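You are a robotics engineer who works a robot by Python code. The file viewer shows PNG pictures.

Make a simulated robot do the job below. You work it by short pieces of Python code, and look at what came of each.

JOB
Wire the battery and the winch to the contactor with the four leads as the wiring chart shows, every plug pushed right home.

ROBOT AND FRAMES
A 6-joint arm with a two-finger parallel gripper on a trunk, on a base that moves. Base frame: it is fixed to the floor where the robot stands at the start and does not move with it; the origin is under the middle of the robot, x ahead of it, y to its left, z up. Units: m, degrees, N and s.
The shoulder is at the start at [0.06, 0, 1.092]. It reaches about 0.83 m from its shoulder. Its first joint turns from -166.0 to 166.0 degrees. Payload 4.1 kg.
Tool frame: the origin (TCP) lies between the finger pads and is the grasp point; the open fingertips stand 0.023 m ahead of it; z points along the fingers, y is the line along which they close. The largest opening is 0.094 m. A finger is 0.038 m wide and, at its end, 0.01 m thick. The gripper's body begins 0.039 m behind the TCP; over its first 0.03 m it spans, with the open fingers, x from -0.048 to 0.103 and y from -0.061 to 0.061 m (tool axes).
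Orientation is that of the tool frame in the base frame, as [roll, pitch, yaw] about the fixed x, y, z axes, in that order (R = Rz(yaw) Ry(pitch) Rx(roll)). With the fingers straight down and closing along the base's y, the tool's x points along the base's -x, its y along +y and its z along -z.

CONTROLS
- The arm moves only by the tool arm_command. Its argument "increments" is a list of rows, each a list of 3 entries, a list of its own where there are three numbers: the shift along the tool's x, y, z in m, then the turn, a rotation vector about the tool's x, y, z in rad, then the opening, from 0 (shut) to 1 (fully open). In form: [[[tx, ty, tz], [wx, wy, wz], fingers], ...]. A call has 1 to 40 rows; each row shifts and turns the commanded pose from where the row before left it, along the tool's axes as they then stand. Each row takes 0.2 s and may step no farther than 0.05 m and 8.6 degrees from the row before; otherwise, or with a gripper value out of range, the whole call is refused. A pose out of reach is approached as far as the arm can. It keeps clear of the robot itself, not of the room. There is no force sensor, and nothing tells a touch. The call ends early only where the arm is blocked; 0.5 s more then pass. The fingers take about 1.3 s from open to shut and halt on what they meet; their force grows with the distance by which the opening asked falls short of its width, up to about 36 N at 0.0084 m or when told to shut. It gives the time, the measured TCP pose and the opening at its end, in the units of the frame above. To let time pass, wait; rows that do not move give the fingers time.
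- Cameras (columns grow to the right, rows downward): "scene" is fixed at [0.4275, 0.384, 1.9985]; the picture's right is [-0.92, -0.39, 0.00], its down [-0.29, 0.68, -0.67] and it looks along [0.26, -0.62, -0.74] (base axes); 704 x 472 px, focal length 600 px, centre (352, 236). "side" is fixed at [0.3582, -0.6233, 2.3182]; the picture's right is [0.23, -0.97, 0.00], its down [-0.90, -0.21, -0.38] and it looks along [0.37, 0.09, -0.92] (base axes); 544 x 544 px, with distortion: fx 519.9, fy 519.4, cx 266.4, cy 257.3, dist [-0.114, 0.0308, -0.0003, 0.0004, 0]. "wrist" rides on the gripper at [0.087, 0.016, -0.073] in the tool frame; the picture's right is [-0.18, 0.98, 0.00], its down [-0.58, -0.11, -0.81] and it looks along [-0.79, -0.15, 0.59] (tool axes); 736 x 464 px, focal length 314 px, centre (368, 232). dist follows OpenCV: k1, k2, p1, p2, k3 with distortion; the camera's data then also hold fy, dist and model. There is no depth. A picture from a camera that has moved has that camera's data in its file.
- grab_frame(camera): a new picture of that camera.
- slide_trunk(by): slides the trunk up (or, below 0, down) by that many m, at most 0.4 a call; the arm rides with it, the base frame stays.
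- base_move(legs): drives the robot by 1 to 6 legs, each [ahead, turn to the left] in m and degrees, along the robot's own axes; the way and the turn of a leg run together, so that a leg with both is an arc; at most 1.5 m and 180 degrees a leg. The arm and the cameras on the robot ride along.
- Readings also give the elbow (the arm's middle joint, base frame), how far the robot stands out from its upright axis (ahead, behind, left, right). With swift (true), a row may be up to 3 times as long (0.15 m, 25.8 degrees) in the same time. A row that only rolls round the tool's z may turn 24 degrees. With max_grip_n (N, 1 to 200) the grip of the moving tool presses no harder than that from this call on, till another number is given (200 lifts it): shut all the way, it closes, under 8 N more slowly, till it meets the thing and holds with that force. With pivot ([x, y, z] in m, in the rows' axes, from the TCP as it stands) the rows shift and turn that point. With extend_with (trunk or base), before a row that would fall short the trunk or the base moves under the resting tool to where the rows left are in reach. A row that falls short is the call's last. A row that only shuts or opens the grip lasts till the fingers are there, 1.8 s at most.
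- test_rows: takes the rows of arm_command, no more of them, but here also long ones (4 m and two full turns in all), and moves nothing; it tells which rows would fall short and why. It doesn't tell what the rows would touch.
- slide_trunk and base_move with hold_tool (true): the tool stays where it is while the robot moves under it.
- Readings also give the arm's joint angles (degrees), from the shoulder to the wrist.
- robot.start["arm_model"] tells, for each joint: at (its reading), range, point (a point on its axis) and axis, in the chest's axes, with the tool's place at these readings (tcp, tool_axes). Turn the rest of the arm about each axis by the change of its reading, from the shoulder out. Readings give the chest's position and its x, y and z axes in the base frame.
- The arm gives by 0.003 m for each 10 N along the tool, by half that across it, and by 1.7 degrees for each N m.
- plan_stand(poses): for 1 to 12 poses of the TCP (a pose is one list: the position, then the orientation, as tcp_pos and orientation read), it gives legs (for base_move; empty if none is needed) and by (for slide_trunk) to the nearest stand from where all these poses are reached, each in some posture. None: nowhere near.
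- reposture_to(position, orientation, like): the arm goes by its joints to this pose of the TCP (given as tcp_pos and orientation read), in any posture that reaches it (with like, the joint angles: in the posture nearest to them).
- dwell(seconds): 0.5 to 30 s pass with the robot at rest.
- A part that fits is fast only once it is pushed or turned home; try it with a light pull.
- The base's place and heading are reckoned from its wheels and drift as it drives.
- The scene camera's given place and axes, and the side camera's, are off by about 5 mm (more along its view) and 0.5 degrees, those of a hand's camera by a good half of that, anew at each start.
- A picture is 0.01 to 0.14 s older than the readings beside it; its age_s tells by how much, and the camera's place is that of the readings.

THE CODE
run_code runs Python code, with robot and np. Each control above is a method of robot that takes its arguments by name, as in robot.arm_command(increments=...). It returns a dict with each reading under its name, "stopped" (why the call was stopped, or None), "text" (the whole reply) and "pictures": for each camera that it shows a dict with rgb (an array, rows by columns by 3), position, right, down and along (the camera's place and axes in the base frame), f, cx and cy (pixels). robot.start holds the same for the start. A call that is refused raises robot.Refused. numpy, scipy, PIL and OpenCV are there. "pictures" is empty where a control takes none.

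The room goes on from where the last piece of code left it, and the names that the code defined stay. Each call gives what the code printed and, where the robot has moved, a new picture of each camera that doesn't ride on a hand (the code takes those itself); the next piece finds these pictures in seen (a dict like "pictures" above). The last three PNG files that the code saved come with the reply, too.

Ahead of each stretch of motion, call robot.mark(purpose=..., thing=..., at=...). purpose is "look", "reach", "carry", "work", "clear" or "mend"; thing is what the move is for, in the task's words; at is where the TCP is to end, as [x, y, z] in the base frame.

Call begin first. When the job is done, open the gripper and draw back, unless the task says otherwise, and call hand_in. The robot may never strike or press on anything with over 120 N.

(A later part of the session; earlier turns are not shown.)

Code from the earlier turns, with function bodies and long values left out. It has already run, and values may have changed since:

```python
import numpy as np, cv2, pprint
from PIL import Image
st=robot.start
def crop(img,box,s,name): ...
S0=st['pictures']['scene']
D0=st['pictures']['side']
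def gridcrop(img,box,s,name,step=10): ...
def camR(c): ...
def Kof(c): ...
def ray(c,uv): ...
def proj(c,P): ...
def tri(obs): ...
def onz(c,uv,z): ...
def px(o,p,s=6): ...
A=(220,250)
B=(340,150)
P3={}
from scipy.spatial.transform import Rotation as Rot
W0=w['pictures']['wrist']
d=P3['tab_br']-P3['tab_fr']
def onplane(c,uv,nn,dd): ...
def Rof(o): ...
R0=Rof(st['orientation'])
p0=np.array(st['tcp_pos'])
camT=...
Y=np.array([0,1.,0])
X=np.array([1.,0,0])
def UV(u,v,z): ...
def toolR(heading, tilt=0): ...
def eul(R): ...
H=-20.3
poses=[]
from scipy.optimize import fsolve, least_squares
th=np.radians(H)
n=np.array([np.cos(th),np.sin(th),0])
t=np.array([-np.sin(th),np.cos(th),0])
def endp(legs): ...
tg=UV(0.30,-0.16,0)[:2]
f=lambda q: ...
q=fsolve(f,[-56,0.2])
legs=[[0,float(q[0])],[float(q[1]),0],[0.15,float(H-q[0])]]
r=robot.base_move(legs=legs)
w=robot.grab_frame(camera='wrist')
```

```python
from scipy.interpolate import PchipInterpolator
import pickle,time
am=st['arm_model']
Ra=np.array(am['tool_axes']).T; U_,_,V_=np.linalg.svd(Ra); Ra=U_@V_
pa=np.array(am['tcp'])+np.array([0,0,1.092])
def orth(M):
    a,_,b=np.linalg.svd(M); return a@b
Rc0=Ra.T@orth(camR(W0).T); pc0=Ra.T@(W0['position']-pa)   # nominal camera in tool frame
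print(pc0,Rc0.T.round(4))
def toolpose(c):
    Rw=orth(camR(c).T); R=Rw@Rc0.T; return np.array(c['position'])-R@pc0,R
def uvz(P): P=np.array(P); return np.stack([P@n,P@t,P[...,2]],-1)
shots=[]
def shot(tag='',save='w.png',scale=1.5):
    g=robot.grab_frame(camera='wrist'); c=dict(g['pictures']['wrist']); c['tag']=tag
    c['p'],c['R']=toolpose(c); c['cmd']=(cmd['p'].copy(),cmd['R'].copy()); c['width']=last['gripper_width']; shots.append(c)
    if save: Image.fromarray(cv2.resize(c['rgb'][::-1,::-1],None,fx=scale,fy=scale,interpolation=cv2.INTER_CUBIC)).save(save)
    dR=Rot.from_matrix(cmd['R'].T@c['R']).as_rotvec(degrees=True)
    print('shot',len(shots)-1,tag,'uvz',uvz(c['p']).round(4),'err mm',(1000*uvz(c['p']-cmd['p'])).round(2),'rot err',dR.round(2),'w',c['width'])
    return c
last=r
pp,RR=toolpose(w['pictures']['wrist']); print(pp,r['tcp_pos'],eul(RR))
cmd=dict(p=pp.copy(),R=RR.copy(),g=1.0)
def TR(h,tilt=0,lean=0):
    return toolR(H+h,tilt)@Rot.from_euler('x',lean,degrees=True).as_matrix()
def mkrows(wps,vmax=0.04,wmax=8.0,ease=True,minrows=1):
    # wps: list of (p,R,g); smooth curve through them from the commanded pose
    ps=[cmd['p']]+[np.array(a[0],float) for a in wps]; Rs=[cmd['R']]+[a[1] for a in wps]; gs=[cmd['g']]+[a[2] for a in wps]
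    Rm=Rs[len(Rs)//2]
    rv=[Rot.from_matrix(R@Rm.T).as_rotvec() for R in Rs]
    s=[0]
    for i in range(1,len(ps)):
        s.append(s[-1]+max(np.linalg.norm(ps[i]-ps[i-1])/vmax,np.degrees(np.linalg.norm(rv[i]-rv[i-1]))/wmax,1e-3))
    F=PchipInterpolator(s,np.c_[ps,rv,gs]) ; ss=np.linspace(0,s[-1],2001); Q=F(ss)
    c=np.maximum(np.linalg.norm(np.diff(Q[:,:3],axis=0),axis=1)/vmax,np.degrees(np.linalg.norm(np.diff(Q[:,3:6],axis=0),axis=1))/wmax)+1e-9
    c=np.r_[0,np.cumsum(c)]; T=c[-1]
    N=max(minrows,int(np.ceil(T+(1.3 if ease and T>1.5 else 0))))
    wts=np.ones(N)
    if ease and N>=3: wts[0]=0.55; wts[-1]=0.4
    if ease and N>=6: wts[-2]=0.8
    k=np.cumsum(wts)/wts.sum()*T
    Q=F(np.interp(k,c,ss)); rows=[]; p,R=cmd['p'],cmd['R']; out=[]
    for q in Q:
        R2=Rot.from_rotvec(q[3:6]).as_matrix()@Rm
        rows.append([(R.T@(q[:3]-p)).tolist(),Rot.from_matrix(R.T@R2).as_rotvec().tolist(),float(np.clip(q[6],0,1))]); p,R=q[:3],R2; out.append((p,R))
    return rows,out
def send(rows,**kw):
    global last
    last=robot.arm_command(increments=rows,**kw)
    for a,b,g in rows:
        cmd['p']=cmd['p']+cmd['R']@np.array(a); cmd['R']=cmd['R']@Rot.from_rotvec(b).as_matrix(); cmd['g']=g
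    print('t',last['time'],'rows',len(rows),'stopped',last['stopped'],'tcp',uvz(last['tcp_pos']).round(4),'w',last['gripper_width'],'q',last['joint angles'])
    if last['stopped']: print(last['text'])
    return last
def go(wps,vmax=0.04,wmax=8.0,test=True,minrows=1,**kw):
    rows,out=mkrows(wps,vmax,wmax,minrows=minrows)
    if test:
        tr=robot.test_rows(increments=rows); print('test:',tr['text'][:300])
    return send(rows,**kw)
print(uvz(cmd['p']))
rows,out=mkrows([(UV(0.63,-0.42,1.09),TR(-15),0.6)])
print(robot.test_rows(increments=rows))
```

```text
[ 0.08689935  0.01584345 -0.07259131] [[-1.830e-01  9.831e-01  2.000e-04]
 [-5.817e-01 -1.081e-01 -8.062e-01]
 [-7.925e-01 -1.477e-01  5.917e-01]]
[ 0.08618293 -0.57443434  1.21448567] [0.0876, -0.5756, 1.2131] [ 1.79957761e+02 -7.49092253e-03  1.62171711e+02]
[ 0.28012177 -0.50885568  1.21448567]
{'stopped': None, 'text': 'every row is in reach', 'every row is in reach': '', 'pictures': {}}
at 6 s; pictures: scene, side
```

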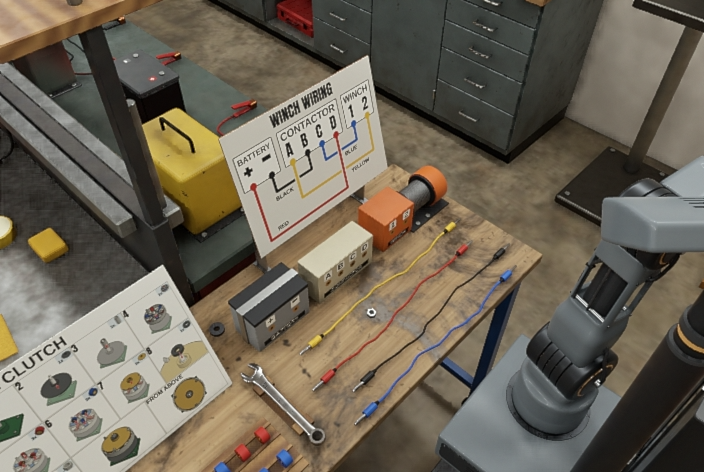

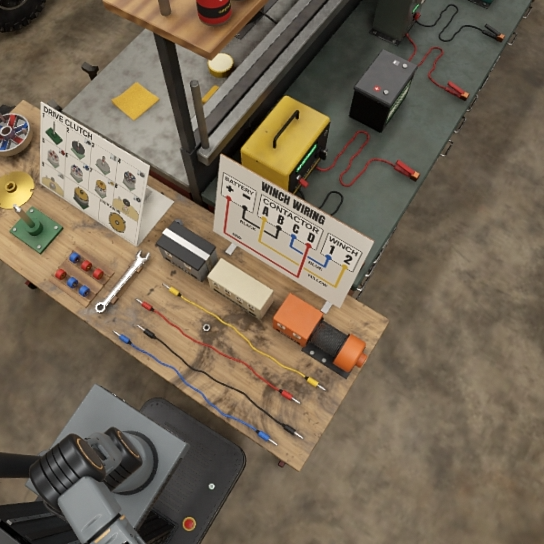

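```python
c=shot('stand',save=None)
robot.mark(purpose='reach',thing='yellow lead, right plug',at=UV(0.814,-0.433,0.883).round(3).tolist())
go([(UV(0.66,-0.41,1.08),TR(-12),0.85)],vmax=0.045)
c=shot('way in')
```

```text
shot 0 stand uvz [ 0.2801 -0.5089  1.2145] err mm [0. 0. 0.] rot err [0. 0. 0.] w 0.0942
test: every row is in reach
t 9.3 rows 11 stopped None tcp [ 0.6611 -0.4088  1.0776] w 0.0942 q [44.9, 7.3, 0.0, 113.7, -0.2, 59.0, -30.4]
shot 1 way in uvz [ 0.6604 -0.4075  1.0777] err mm [ 0.44  2.49 -2.25] rot err [ 0.18  0.01 -0.08] w 0.0942
at 9 s; pictures: scene, side, w.png
```

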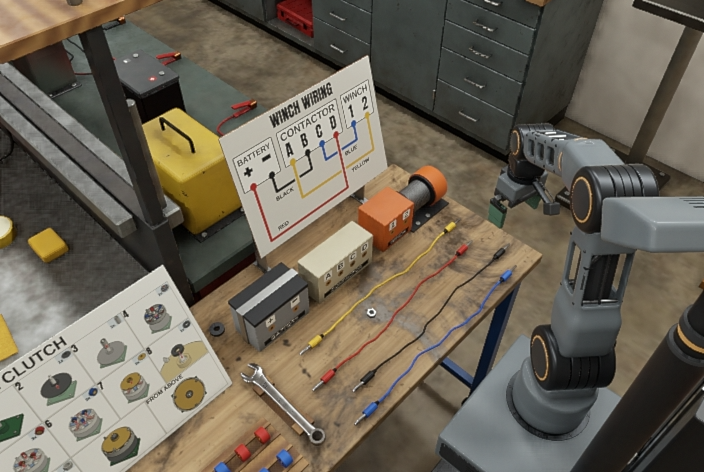

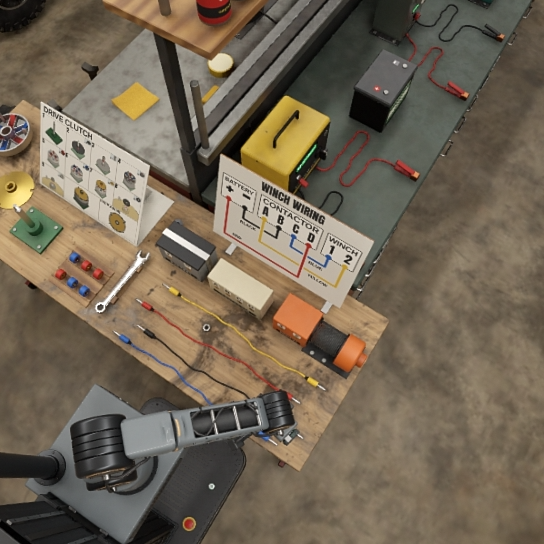

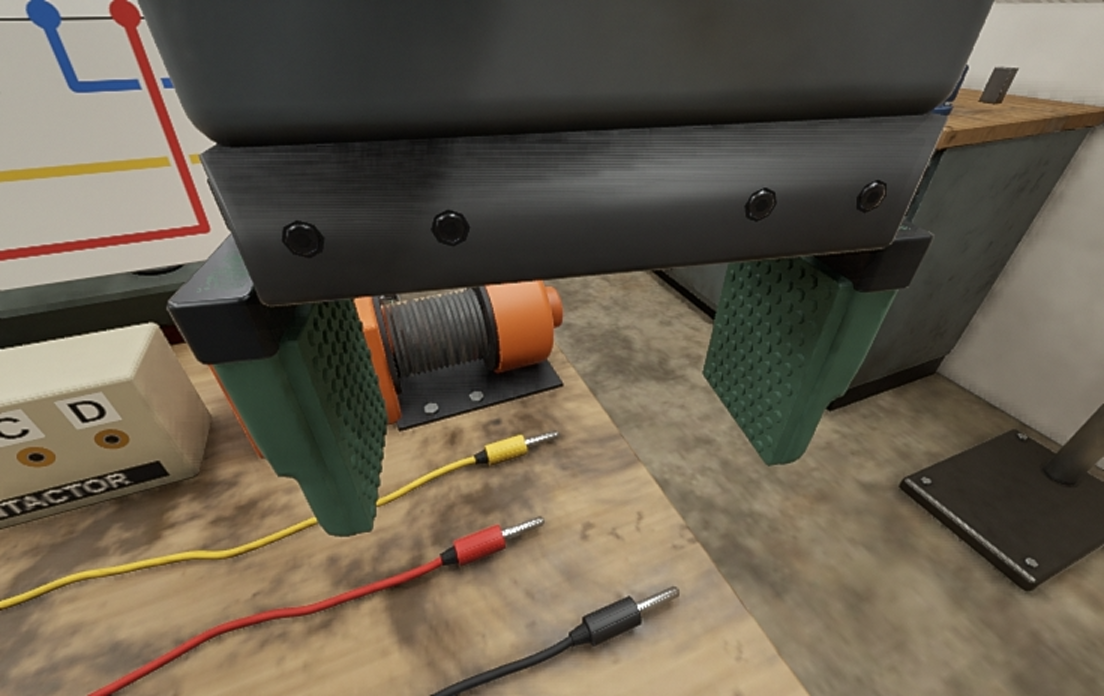

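```python
g=robot.grab_frame(camera='wrist'); print({k:v for k,v in g.items() if k!='pictures'}); print({a:b for a,b in g['pictures']['wrist'].items() if a!='rgb'})
print(last['text'])
print({a:b for a,b in shots[1].items() if a!='rgb'})
gridcrop(seen['scene']['rgb'],(470,110,600,240),7,'a.png')
gridcrop(seen['side']['rgb'],(230,370,330,470),8,'b.png')
```

```text
{'stopped': None, 'text': 'taken', 'taken': ''}
{'position': array([ 0.4131, -0.5514,  1.1503]), 'right': array([ 0.679 ,  0.7341, -0.0034]), 'down': array([ 0.436 , -0.3996,  0.8063]), 'along': array([ 0.5906, -0.549 , -0.5915]), 'f': 314.3, 'cx': 368.0, 'cy': 232.0, 'age_s': 0.111}
time: 9.3
tcp_pos: [0.4782, -0.6128, 1.0776]
orientation: [-179.9, -0.1, 147.9]
gripper_width: 0.0942
joint angles: [44.9, 7.3, 0.0, 113.7, -0.2, 59.0, -30.4]
elbow: [0.3377, -0.3363, 1.3991]
joints allow a turn about the tool's z of: [200.0, -140.0]
trunk travel left (down, up): [-0.522, 0.068]
robot x, y, heading: [0.2419, -0.2524, -17.6]
stands out: [0.386, 0.261, 0.268, 0.335]
chest position: [0.2438, -0.253, 1.0911]
chest axes: [[0.9525, -0.3046, 0.0], [0.3046, 0.9525, 0.0], [0.0, 0.0, 1.0]]
{'position': array([ 0.4131, -0.5514,  1.1503]), 'right': array([ 0.679 ,  0.7341, -0.0034]), 'down': array([ 0.4359, -0.3995,  0.8064]), 'along': array([ 0.5907, -0.5491, -0.5913]), 'f': 314.3, 'cx': 368.0, 'cy': 232.0, 'age_s': 0.103, 'tag': 'way in', 'p': array([ 0.47803561, -0.61133077,  1.07774879]), 'R': array([[-8.45982405e-01,  5.33207719e-01, -1.81640993e-03],
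       [ 5.33210798e-01,  8.45978284e-01, -2.64338871e-03],
       [ 1.27168089e-04, -3.20478973e-03, -9.99994857e-01]]), 'cmd': (array([ 0.47676308, -0.61351199,  1.08      ]), array([[-8.45261833e-01,  5.34352349e-01,  2.06795120e-16],
       [ 5.34352349e-01,  8.45261833e-01, -3.72194289e-16],
       [ 3.76607987e-16,  1.98844965e-16, -1.00000000e+00]])), 'width': 0.0942}
at 10 s; pictures: a.png, b.png
```

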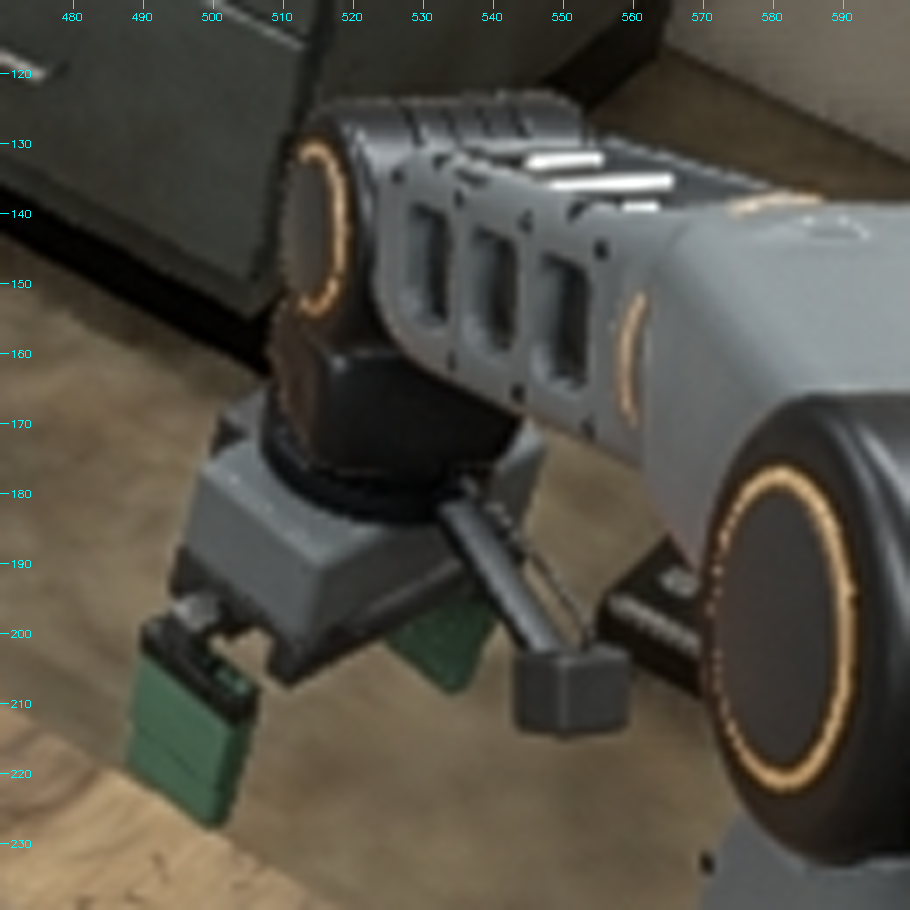

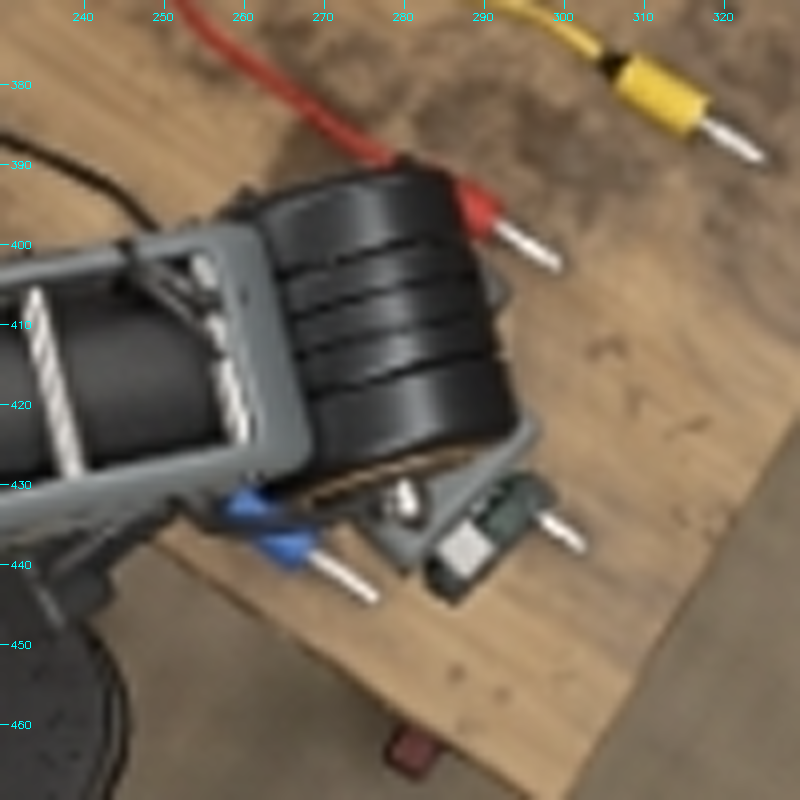

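```python
def unflip(p,s=1.5): return (735-((p[0]+0.5)/s-0.5),463-((p[1]+0.5)/s-0.5))
def calcam(c,dp=np.array([0,0.0035,0]),dr=np.zeros(3)):
    d=dict(c); Rw=c['R']@Rot.from_rotvec(dr).as_matrix()@Rc0
    d['position']=c['p']+c['R']@(pc0+dp); d['right'],d['down'],d['along']=Rw.T; return d
c1=calcam(shots[1]); c0=calcam(shots[0])
for k,uv,uv0 in [('yR_c',(506,449),(431,244)),('rR_c',(479,543),(450,223.5)),('kR_c',(611,618),(424,204))]:
    print(k,uvz(onz(c1,unflip(uv),0.866)).round(4),uvz(onz(c0,uv0,0.866)).round(4),uvz(P3[k]).round(4),uvz(tri([(c1,unflip(uv)),(c0,uv0)])[0]).round(4))
for k,uv in [('sC',(36,457)),('sD',(112,439))]:
    print(k,uvz(onz(c1,unflip(uv),0.912)).round(4),uvz(P3[k]).round(4))
for k,uv in [('bolt1',(431,408)),('bolt2',(476,396))]:
    print(k,uvz(onz(c1,unflip(uv),0.866)).round(4),uvz(P3[k]).round(4))
```

```text
yR_c [ 0.825  -0.4349  0.866 ] [ 0.8295 -0.4315  0.866 ] [ 0.8145 -0.439   0.8682] [ 0.818  -0.4329  0.8738]
rR_c [ 0.7556 -0.3938  0.866 ] [ 0.7545 -0.392   0.866 ] [ 0.7457 -0.3979  0.8678] [ 0.7548 -0.3929  0.8664]
kR_c [ 0.6821 -0.4511  0.866 ] [ 0.6817 -0.4483  0.866 ] [ 0.6726 -0.4547  0.8637] [ 0.6808 -0.4495  0.8677]
sC [ 0.8938 -0.142   0.912 ] [ 0.8871 -0.1491  0.9116]
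sD [ 0.894  -0.1823  0.912 ] [ 0.8868 -0.189   0.9115]
bolt1 [ 0.8937 -0.3893  0.866 ] [ 0.8845 -0.3934  0.8661]
bolt2 [ 0.894  -0.4294  0.866 ] [ 0.8844 -0.4337  0.8657]
at 10 s; pictures: none, as the robot has not moved
```

```python
_mk=mkrows
def mkrows(wps,vmax=0.04,wmax=8.0,ease=True,minrows=1):
    rows,out=_mk(wps,vmax,wmax,ease,minrows)
    # opening as steps: each stretch takes the opening of the waypoint it leads to
    idx=0; P=[np.array(a[0]) for a in wps]
    near=[int(np.argmin([np.linalg.norm(o[0]-p)+0.1*np.linalg.norm(o[1]-a[1]) for o in out])) for p,a in zip(P,wps)]
    for i,rw in enumerate(rows):
        while idx<len(wps)-1 and i>near[idx]: idx+=1
        rw[2]=float(wps[idx][2])
    return rows,out
go([(UV(0.818,-0.415,0.965),TR(-90),0.55)])
c=shot('above yR')
```

```text
test: every row is in reach
t 12.8 rows 12 stopped None tcp [ 0.8198 -0.4158  0.9635] w 0.0519 q [33.5, 38.9, 0.0, 87.7, -0.1, 53.6, 59.1]
shot 2 above yR uvz [ 0.8215 -0.4155  0.9652] err mm [ 3.49 -0.51  0.16] rot err [ 0.17 -0.   -0.09] w 0.0519
at 13 s; pictures: scene, side, w.png
```

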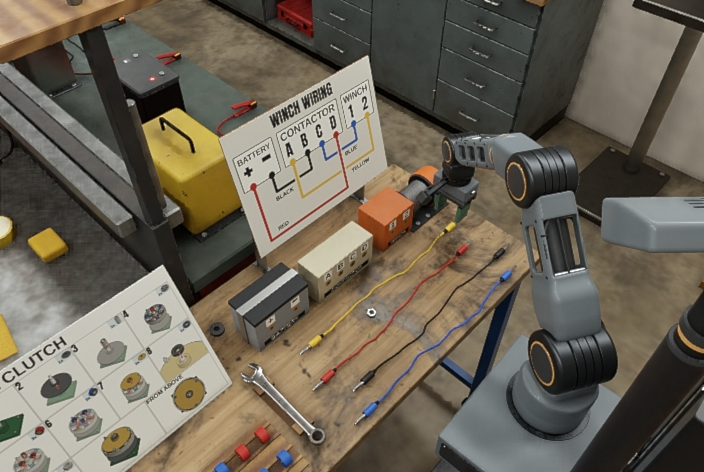

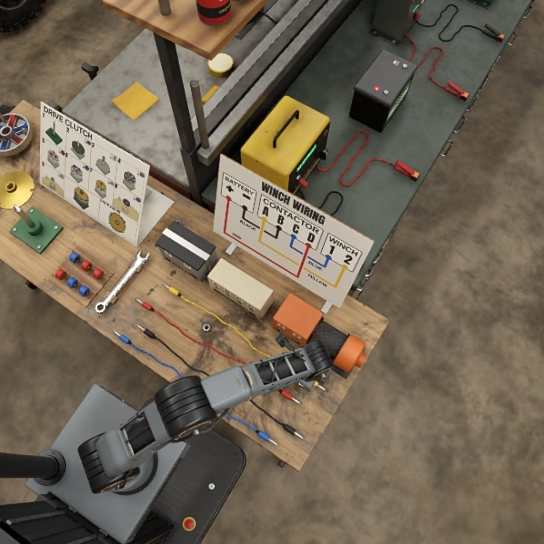

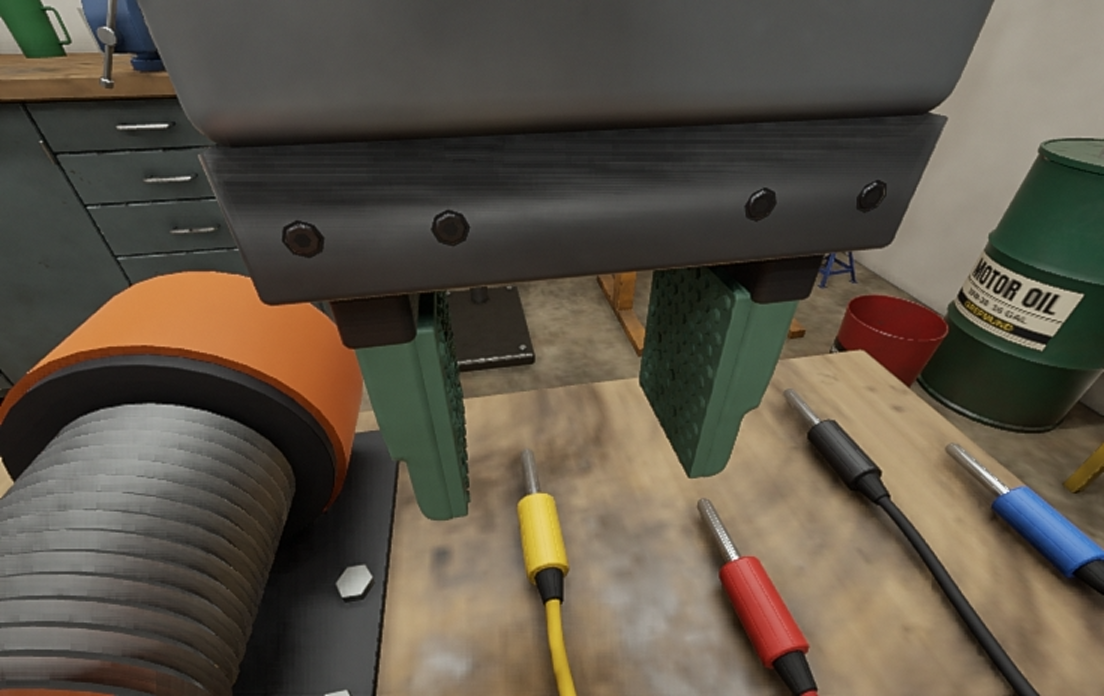

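```python
def multi(items,name,s=8,cols=3,half=25):
    tiles=[]
    for img,(x,y),lab in items:
        x0,y0=int(round(x))-half,int(round(y))-half
        pad=cv2.copyMakeBorder(img,half*2,half*2,half*2,half*2,cv2.BORDER_CONSTANT)
        c=cv2.resize(pad[y0+2*half:y0+4*half,x0+2*half:x0+4*half],None,fx=s,fy=s,interpolation=cv2.INTER_CUBIC).copy()
        for xx in range((x0//10+1)*10,x0+2*half,10):
            X=int((xx-x0+0.5)*s); cv2.line(c,(X,0),(X,8),(0,255,255),1); cv2.putText(c,str(xx),(X-12,20),0,0.35,(0,255,255),1)
        for yy in range((y0//10+1)*10,y0+2*half,10):
            Y=int((yy-y0+0.5)*s); cv2.line(c,(0,Y),(8,Y),(0,255,255),1); cv2.putText(c,str(yy),(10,Y+4),0,0.35,(0,255,255),1)
        cv2.putText(c,lab,(40,2*half*s-8),0,0.5,(255,0,255),1); tiles.append(c)
    while len(tiles)%cols: tiles.append(np.zeros_like(tiles[0]))
    Image.fromarray(np.vstack([np.hstack(tiles[i:i+cols]) for i in range(0,len(tiles),cols)])).save(name)
def gam(im,g=0.6): return (255*(im/255.)**g).astype(np.uint8)
gridcrop(gam(shots[1]['rgb']),(100,140,330,300),5,'a.png')
gridcrop(gam(shots[2]['rgb']),(170,135,400,295),5,'b.png')
im=np.hstack([gam(shots[2]['rgb'])[95:285,410:530],gam(shots[1]['rgb'])[95:285,465:585]])
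gridcrop(im,(0,0,240,190),5,'c.png')
```

```text
at 13 s; pictures: a.png, b.png, c.png
```

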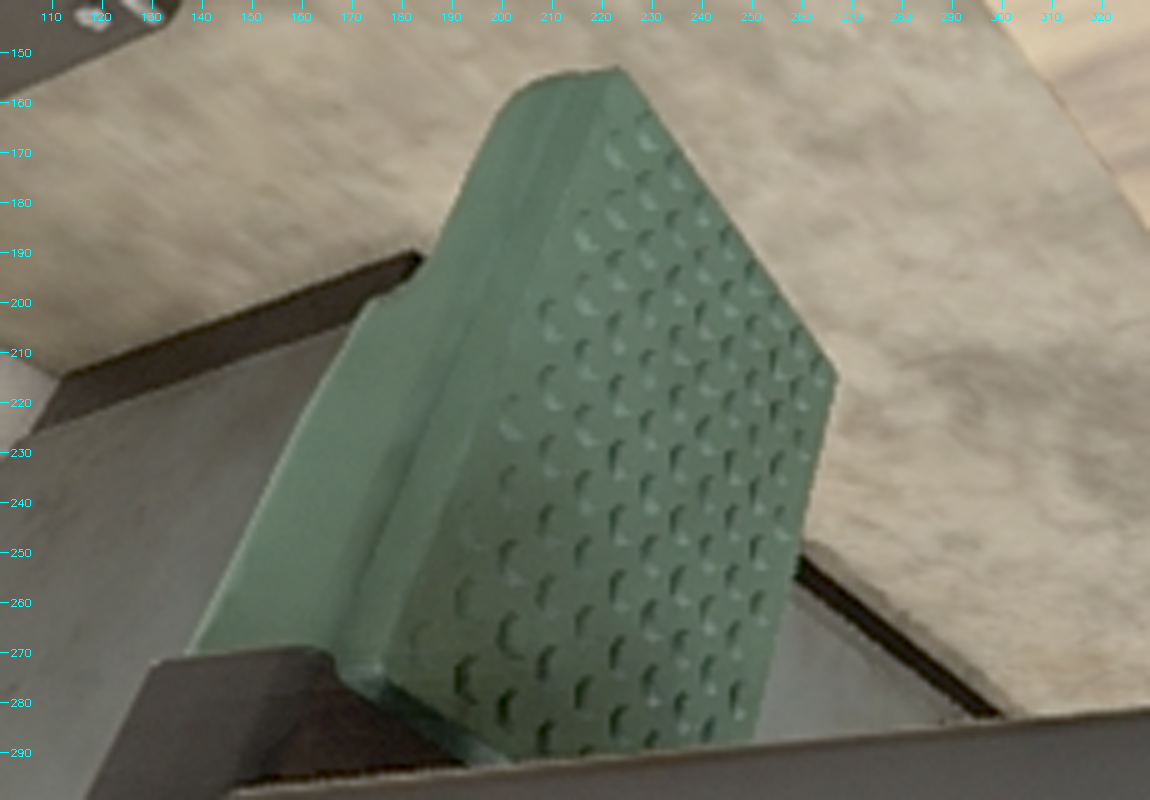

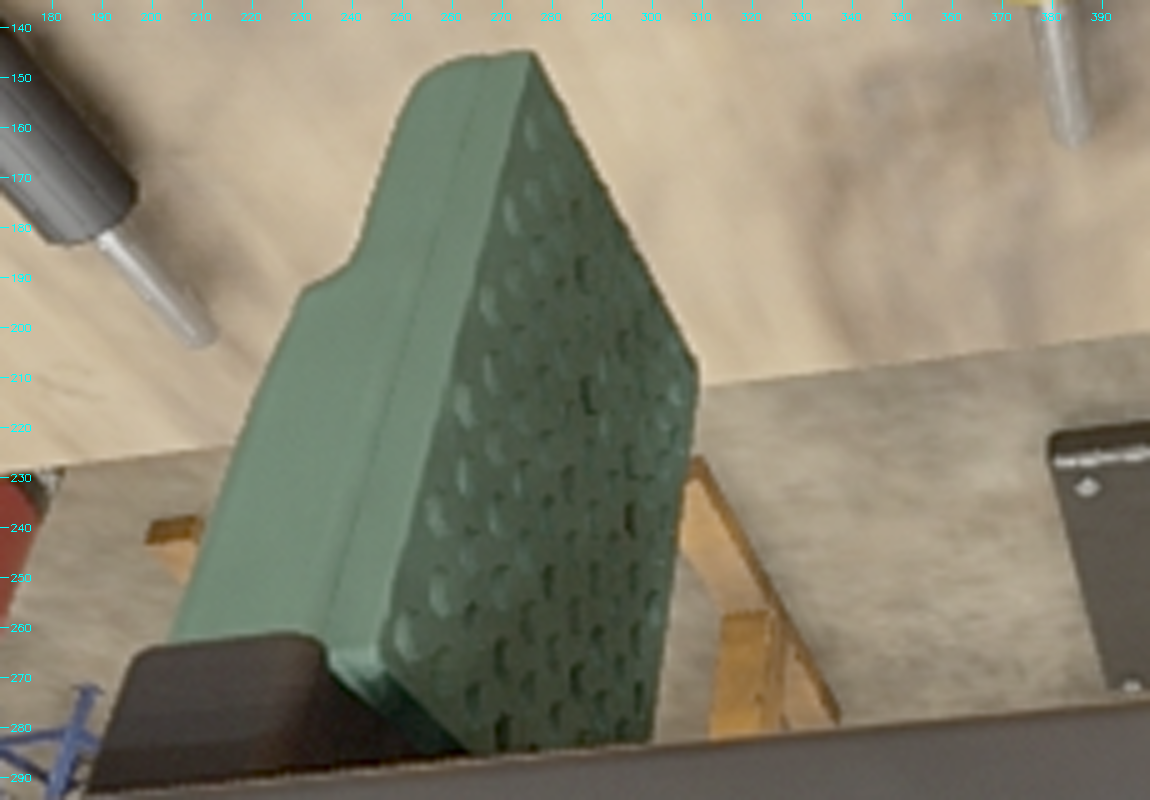

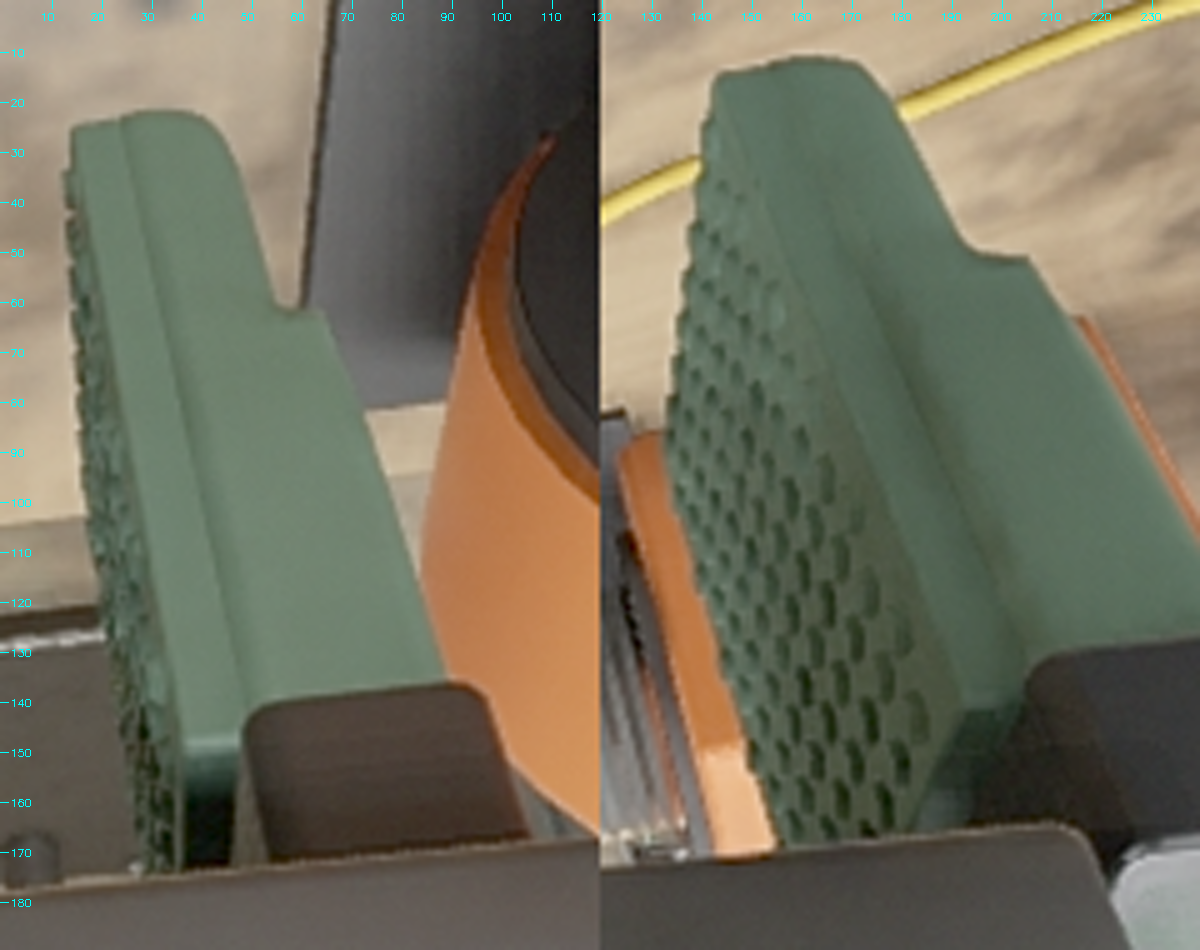

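```python
def q5(o,p): return px(o,p,5)
L1,L2,R2,R1=(100,140),(170,135),(410,95),(465-120,95)
w1,w2=0.0942/2,0.0519/2
fobs=[ # feature, side, halfwidth, uv
('tn',-1,w1,q5(L1,(620,66))),('tn',-1,w2,q5(L2,(531,50))),('tn',1,w2,q5(R2,(70,128))),('tn',1,w1,q5(R1,(715,73))),
('tf',-1,w1,q5(L1,(838,378))),('tf',-1,w2,q5(L2,(699,368))),('tf',1,w1,q5(R1,(665,430))),
('st',-1,w1,q5(L1,(368,301))),('st',-1,w2,q5(L2,(302,289))),('st',1,w2,q5(R2,(323,311))),('st',1,w1,q5(R1,(1028,257))),
('bn',-1,w1,q5(L1,(383,668))),('bn',-1,w2,q5(L2,(384,655))),('bn',1,w2,q5(R2,(183,745))),('bn',1,w1,q5(R1,(962,708))),
]
fn=['tn','tf','st','bn']; f0=np.array([[0.018,0,0.023],[-0.018,0,0.023],[0.018,0.013,0.003],[0.018,0,-0.025]])
def toolcam(he):
    Rw=Rot.from_rotvec(he[3:6]).as_matrix()@Rc0
    return dict(position=pc0+he[:3],right=Rw[:,0],down=Rw[:,1],along=Rw[:,2],f=314.3,cx=367.5,cy=231.5)
def fres(he,F):
    c=toolcam(he); r=[]
    for k,sg,hw,uv in fobs:
        P=F[fn.index(k)].copy(); P[1]=sg*(P[1]+hw); r+=list((proj(c,P)-uv)/0.4)
    r+=[(F[0,0]+F[1,0])/0.0002,(F[0,2]-F[1,2])/0.0002,(F[0,2]-0.023)/0.0005,(F[0,1]-F[1,1])/0.0002,F[0,1]/0.001,(F[3,0]-F[0,0])/0.0005]
    return r
def res(x): return np.r_[fres(x[:6],x[6:].reshape(4,3)),x[:3]/0.003,x[3:6]/np.radians(0.3)]
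s=least_squares(res,np.r_[np.zeros(6),f0.ravel()],x_scale=1e-3); he=s.x[:6]; FF=s.x[6:].reshape(4,3)
print(he[:3]*1000,np.degrees(he[3:]),FF.round(4),s.fun.round(1)); print(np.sqrt(np.diag(np.linalg.inv(s.jac.T@s.jac)))[:6]*[1000,1000,1000,57,57,57])
def wcam(p,R,he_=None):
    c=toolcam(he if he_ is None else he_); return dict(c,position=p+R@c['position'],right=R@c['right'],down=R@c['down'],along=R@c['along'])
OFF=UV(0.0014,0.0003,-0.0012)
def ortho(c,img,z,ur=(0.58,0.92),vr=(-0.56,0.22),res=0.0006):
    us=np.arange(ur[1],ur[0],-res); vs=np.arange(vr[1],vr[0],-res)
    Ug,Vg=np.meshgrid(us,vs,indexing='ij'); P=Ug.reshape(-1,1)*n+Vg.reshape(-1,1)*t+[0,0,z]
    uv=proj(c,P); dep=(P-c['position'])@np.array(c['along']); uv[dep<0.02]=-100
    m=uv.reshape(*Ug.shape,2).astype(np.float32)
    return cv2.remap(img,m[...,0],m[...,1],cv2.INTER_CUBIC),us,vs
ims=[ortho(wcam(s_['cmd'][0]+OFF,s_['R']),s_['rgb'],0.858,vr=(-0.56,-0.2))[0] for s_ in shots[1:3]]
Image.fromarray(np.hstack(ims)).save('a.png')
```

```text
[-1.61094434  3.67107275  0.89895299] [-0.3860943  -0.20436991  0.27782355] [[ 0.0181  0.0011  0.023 ]
 [-0.0181  0.001   0.0231]
 [ 0.0185  0.0133  0.0008]
 [ 0.0181  0.0008 -0.0286]] [ 0.5  1.1  1.  -0.3  0.4 -1.1  0.1 -0.3 -2.3 -6.3 -0.6 -3.2  0.1  9.4
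  0.5  2.3  0.3  0.  -0.5 -0.5  0.5 -1.6  1.1  1.1 -1.1  1.3 -0.3  2.1
 -0.2 -4.   0.  -0.7 -0.   0.2  1.1  0.1 -0.5  1.2  0.3 -1.3 -0.7  0.9]
[0.56324538 0.23337408 0.72219102 0.07894158 0.25405735 0.08406599]
at 13 s; pictures: a.png
```

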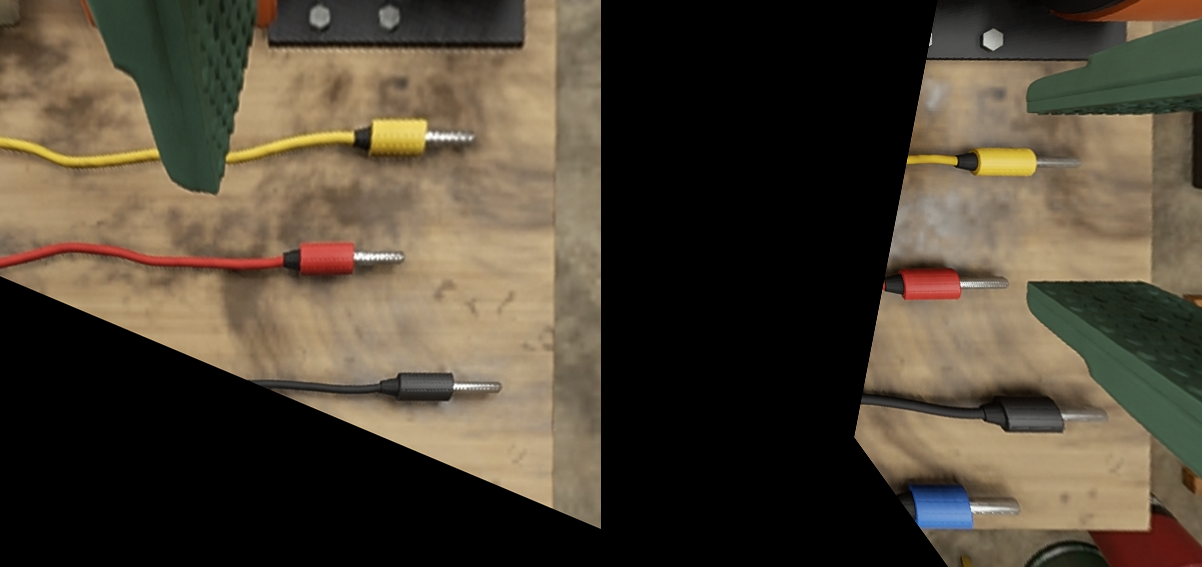

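```python
fobs=[o for o in fobs if not(o[0]=='tf' and o[1]==1)]
from scipy.ndimage import map_coordinates, gaussian_filter
from scipy.spatial import ConvexHull
ANG=np.linspace(0,2*np.pi,72,endpoint=False)
def cylpts(a,b,r,r2=None):
    d=(b-a)/np.linalg.norm(b-a); e=np.cross(d,[0.01,0.02,1]); e/=np.linalg.norm(e); f_=np.cross(d,e)
    ring=np.outer(np.cos(ANG),e)+np.outer(np.sin(ANG),f_)
    return np.r_[a+r*ring,b+(r if r2 is None else r2)*ring]
def hull2(c,P):
    uv=proj(c,P); h=ConvexHull(uv); return uv[h.vertices],h.equations
def hulldist(c,P,pts):
    _,eq=hull2(c,P); return (pts@eq[:,:2].T+eq[:,2]).max(1)
def colmap(img,col):
    f=img.astype(float)+1; R_,G_,B_=f[...,0],f[...,1],f[...,2]
    if col=='y': return (np.minimum(R_,G_)-B_)/(f.max(2)+15)
    if col=='r': return (R_-G_)/(R_+15)
    if col=='b': return (B_-R_)/(f.max(2)+15)
    if col=='k': return -(R_-B_)/(R_+40)-R_/600
def edgepts(c,P,M,rng=4,step=2.0,minc=0.05):
    poly,_=hull2(c,P); poly=np.r_[poly,poly[:1]]; L=np.r_[0,np.cumsum(np.linalg.norm(np.diff(poly,axis=0),axis=1))]
    ss=np.arange(0,L[-1],step); pt=lambda s_:np.c_[np.interp(s_%L[-1],L,poly[:,0]),np.interp(s_%L[-1],L,poly[:,1])]
    Q=pt(ss); T=pt(ss+1)-pt(ss-1); T/=np.linalg.norm(T,axis=1)[:,None]; N=np.c_[T[:,1],-T[:,0]]
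    k=np.arange(-rng-1.5,rng+1.51,0.25); out=[]
    for q_,n_ in zip(Q,N):
        if not(6<q_[0]<M.shape[1]-7 and 6<q_[1]<M.shape[0]-7): continue
        xy=q_+np.outer(k,n_); v=map_coordinates(M,[xy[:,1],xy[:,0]],order=1)
        g_=v[:-8]-v[8:]; kk=k[4:-4]; i=np.argmax(g_)
        if g_[i]<minc or i<2 or i>len(g_)-3: continue
        lo,hi=max(0,i-4),min(len(g_),i+5); ww=np.clip(g_[lo:hi]-0.5*g_[i],0,None)
        out.append(q_+n_*(ww@kk[lo:hi])/ww.sum())
    return np.array(out).reshape(-1,2)
def plugdir(yaw,pitch=0): 
    return np.cos(pitch)*(np.cos(yaw)*n+np.sin(yaw)*t)+np.sin(pitch)*np.array([0,0,1.])
def body(cen,d,rb,lb): return cylpts(cen-d*lb/2,cen+d*lb/2,rb)
def draw(img,polys=(),pts=(),s=4,box=None,name=None,flip=True):
    x0,y0,x1,y1=box if box else (0,0,img.shape[1],img.shape[0])
    c=cv2.resize(img[y0:y1,x0:x1],None,fx=s,fy=s,interpolation=cv2.INTER_CUBIC).copy()
    f=lambda p:np.round(((np.array(p)-[x0,y0]+0.5)*s-0.5)*8).astype(np.int32)
    for p in polys: cv2.polylines(c,[f(p)],True,(0,255,255),1,cv2.LINE_AA,3)
    for p in pts: cv2.circle(c,tuple(int(a) for a in f(p)),12,(255,0,255),-1,cv2.LINE_AA,3)
    if flip: c=c[::-1,::-1]
    if name: Image.fromarray(c).save(name)
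    return c
cams={i:wcam(shots[i]['cmd'][0]+OFF,shots[i]['R']) for i in (1,2)}
man={'y':((506,449),(543,533)),'r':((479,543),(765,610)),'k':((611,618),(843,454))}
x0={}
for k,(a,b) in man.items():
    P,e=tri([(cams[1],unflip(a)),(cams[2],unflip(b))]); print(k,uvz(P).round(4),np.round(e,4)); x0[k]=uvz(P)
for k,(a,b) in {'bolt2':((476,396),(354,580)),'ytip':((557,435),(528,450)),'rtip':((543,520),(704,500)),'ktip':((678,591),(787,392))}.items():
    P,e=tri([(cams[1],unflip(a)),(cams[2],unflip(b))]); print(k,uvz(P).round(4),np.round(e,4))
x=np.r_[np.concatenate([[*x0[k],-np.pi/2] for k in 'yrk']),0.0075,0.031]
for it in range(3):
    E_=[]
    for j,k in enumerate('yrk'):
        for i in cams:
            B_=body(UV(*x[4*j:4*j+3]),plugdir(x[4*j+3]),x[-2],x[-1]); E_.append((j,i,edgepts(cams[i],B_,colmap(shots[i]['rgb'],k),rng=4 if it==0 else 2.5)))
    f=lambda x:np.concatenate([hulldist(cams[i],body(UV(*x[4*j:4*j+3]),plugdir(x[4*j+3]),x[-2],x[-1]),e) for j,i,e in E_])
    s=least_squares(f,x,x_scale=1e-3,loss='soft_l1',f_scale=0.4); x=s.x
print(x[:-2].reshape(3,4).round(4),x[-2:],np.median(abs(s.fun)))
for i,box,nm in ((1,(270,20,450,200),'a.png'),(2,(140,0,420,220),'b.png')):
    draw(shots[i]['rgb'],[hull2(cams[i],body(UV(*x[4*j:4*j+3]),plugdir(x[4*j+3]),x[-2],x[-1]))[0] for j in range(3)],np.concatenate([e for j,ii,e in E_ if ii==i]),4,box,nm)
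```

```text
y [ 0.824  -0.4339  0.872 ] [0.0016 0.0016]
r [ 0.7561 -0.3925  0.872 ] [0.0022 0.0022]
k [ 0.6836 -0.4487  0.8706] [0.0023 0.0023]
bolt2 [ 0.8932 -0.4291  0.871 ] [0.0017 0.0017]
ytip [ 0.8233 -0.4768  0.8707] [0.0012 0.0012]
rtip [ 0.7562 -0.4371  0.8708] [0.0018 0.0018]
ktip [ 0.6821 -0.4932  0.8689] [0.002 0.002]
[[ 0.8245 -0.4314  0.8727 -1.5791]
 [ 0.7567 -0.3923  0.8711 -1.5542]
 [ 0.6836 -0.4506  0.87   -1.5668]] [0.00771725 0.02764166] 0.34751292389790533
at 13 s; pictures: a.png, b.png
```

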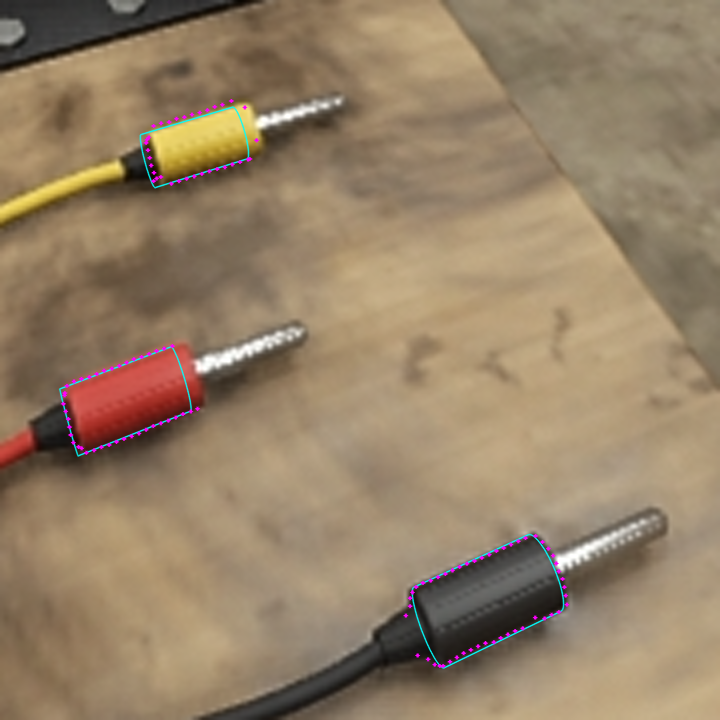

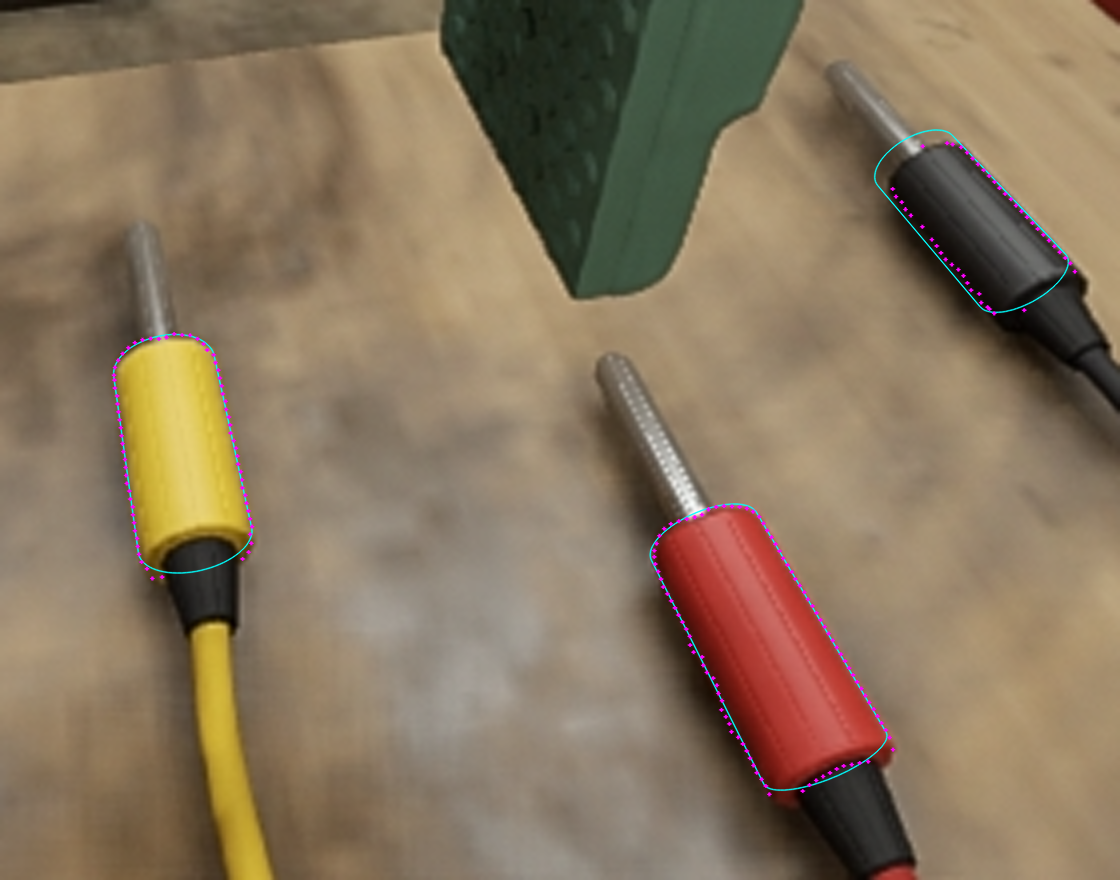

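```python
mp={'bolt2':((476,396),(354,580)),'ytip':((557,435),(528,450)),'rtip':((543,520),(704,500)),'ktip':((678,591),(787,392))}
tcpr={1:UV(0.6611,-0.4088,1.0776),2:UV(0.8198,-0.4158,0.9635)}
for nm,cs in dict(cmd={i:wcam(shots[i]['cmd'][0]+OFF,shots[i]['R']) for i in (1,2)},cam={i:wcam(shots[i]['p'],shots[i]['R']) for i in (1,2)},tcp={i:wcam(tcpr[i],shots[i]['R']) for i in (1,2)},
   camnom={i:wcam(shots[i]['p'],shots[i]['R'],np.zeros(6)) for i in (1,2)}).items():
    print(nm)
    for k,(a,b) in mp.items():
        P,e=tri([(cs[1],unflip(a)),(cs[2],unflip(b))]); o,d=ray(cs[1],unflip(a)); o2,d2=ray(cs[2],unflip(b)); nn=np.cross(d,d2); nn/=np.linalg.norm(nn)
        print('  ',k,uvz(P).round(4),round(1000*(o-o2)@nn,2),uvz(nn).round(2))
def fk(q):
    R=np.eye(3); p=np.zeros(3)
    for qa,q0,pt_,ax in zip(q,am['at'],am['point'],am['axis']):
        if np.linalg.norm(ax)==0: continue
        Ri=Rot.from_rotvec(np.array(ax)/np.linalg.norm(ax)*np.radians(qa-q0)).as_matrix(); pt_=np.array(pt_)
        p=p+R@(pt_-Ri@pt_); R=R@Ri
    return R@np.array(am['tcp'])+p,R@Ra
Rch=Rot.from_euler('z',np.degrees(np.arctan2(0.3046,0.9525))*-1,degrees=True).as_matrix()
for q in ([107.5,-0.5,0,99,0,81.5,-107.5],[44.9,7.3,0.0,113.7,-0.2,59.0,-30.4],[33.5,38.9,0.0,87.7,-0.1,53.6,59.1]):
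    p_,R_=fk(q); print(uvz(Rch@p_+[0.2437,-0.2529,1.0911]).round(4),eul(Rch@R_).round(2))
print([eul(s_['R']).round(2) for s_ in shots]); print(last['text'])
```

```text
cmd
   bolt2 [ 0.8932 -0.4291  0.871 ] -3.31 [-0.36  0.74 -0.56]
   ytip [ 0.8233 -0.4768  0.8707] -2.42 [-0.38  0.71 -0.59]
   rtip [ 0.7562 -0.4371  0.8708] -3.64 [-0.31  0.86 -0.4 ]
   ktip [ 0.6821 -0.4932  0.8689] -4.04 [-0.33  0.81 -0.47]
cam
   bolt2 [ 0.8948 -0.4289  0.8696] 1.39 [-0.36  0.74 -0.56]
   ytip [ 0.8244 -0.4769  0.8697] 2.29 [-0.38  0.71 -0.59]
   rtip [ 0.7567 -0.4371  0.8694] 0.85 [-0.31  0.86 -0.4 ]
   ktip [ 0.6823 -0.4933  0.868 ] 0.56 [-0.33  0.81 -0.47]
tcp
   bolt2 [ 0.8929 -0.4289  0.8707] -1.06 [-0.36  0.74 -0.56]
   ytip [ 0.8234 -0.4767  0.8703] -0.2 [-0.38  0.71 -0.59]
   rtip [ 0.7563 -0.4372  0.87  ] -1.34 [-0.31  0.86 -0.4 ]
   ktip [ 0.6823 -0.4932  0.8682] -1.75 [-0.33  0.81 -0.47]
camnom
   bolt2 [ 0.8929 -0.4311  0.866 ] -3.05 [-0.36  0.75 -0.56]
   ytip [ 0.8209 -0.4792  0.8682] -2.13 [-0.37  0.71 -0.59]
   rtip [ 0.7522 -0.4389  0.8695] -4.22 [-0.31  0.86 -0.4 ]
   ktip [ 0.6779 -0.4951  0.8693] -4.38 [-0.33  0.81 -0.48]
[ 0.2804 -0.5094  1.2127] [-1.8000e+02 -1.0000e-02  1.6226e+02]
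[ 0.6591 -0.4083  1.0767] [-1.7985e+02 -9.0000e-02  1.4787e+02]
[ 0.8185 -0.4153  0.9625] [-1.7978e+02 -3.0000e-02  6.9720e+01]
[array([ 1.7996e+02, -1.0000e-02,  1.6217e+02]), array([-1.7982e+02, -1.0000e-02,  1.4778e+02]), array([-179.83,    0.  ,   69.79])]
time: 12.8
tcp_pos: [0.6246, -0.6744, 0.9635]
orientation: [-179.9, -0.1, 69.8]
gripper_width: 0.0519
joint angles: [33.5, 38.9, 0.0, 87.7, -0.1, 53.6, 59.1]
elbow: [0.4436, -0.4477, 1.3094]
joints allow a turn about the tool's z of: [110.0, -230.0]
trunk travel left (down, up): [-0.522, 0.068]
robot x, y, heading: [0.2419, -0.2524, -17.6]
stands out: [0.546, 0.261, 0.268, 0.339]
chest position: [0.2438, -0.2531, 1.0911]
chest axes: [[0.9525, -0.3046, 0.0], [0.3046, 0.9525, 0.0001], [-0.0001, -0.0001, 1.0]]
at 13 s; pictures: none, as the robot has not moved
```

```python
_shot=shot
def shot(tag='',save='w.png',scale=1.5):
    c=_shot(tag,save,scale); c['tcp']=np.array(last['tcp_pos']); c['q']=last['joint angles']; return c
shots[0]['tcp']=np.array(r['tcp_pos']); shots[1]['tcp']=tcpr[1]; shots[2]['tcp']=tcpr[2]
go([(UV(0.8215,-0.4235,0.925),TR(-90),0.42),(UV(0.8215,-0.424,0.896),TR(-90),0.42)],vmax=0.025,test=False)
c=shot('round yR')
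```

```text
t 14.2 rows 5 stopped None tcp [ 0.8239 -0.4235  0.8934] w 0.0398 q [34.0, 47.3, 0.0, 86.3, -0.1, 46.6, 58.6]
shot 3 round yR uvz [ 0.824  -0.4209  0.8949] err mm [ 2.52  3.14 -1.09] rot err [ 0.2  -0.03 -0.07] w 0.0398
at 14 s; pictures: scene, side, w.png
```

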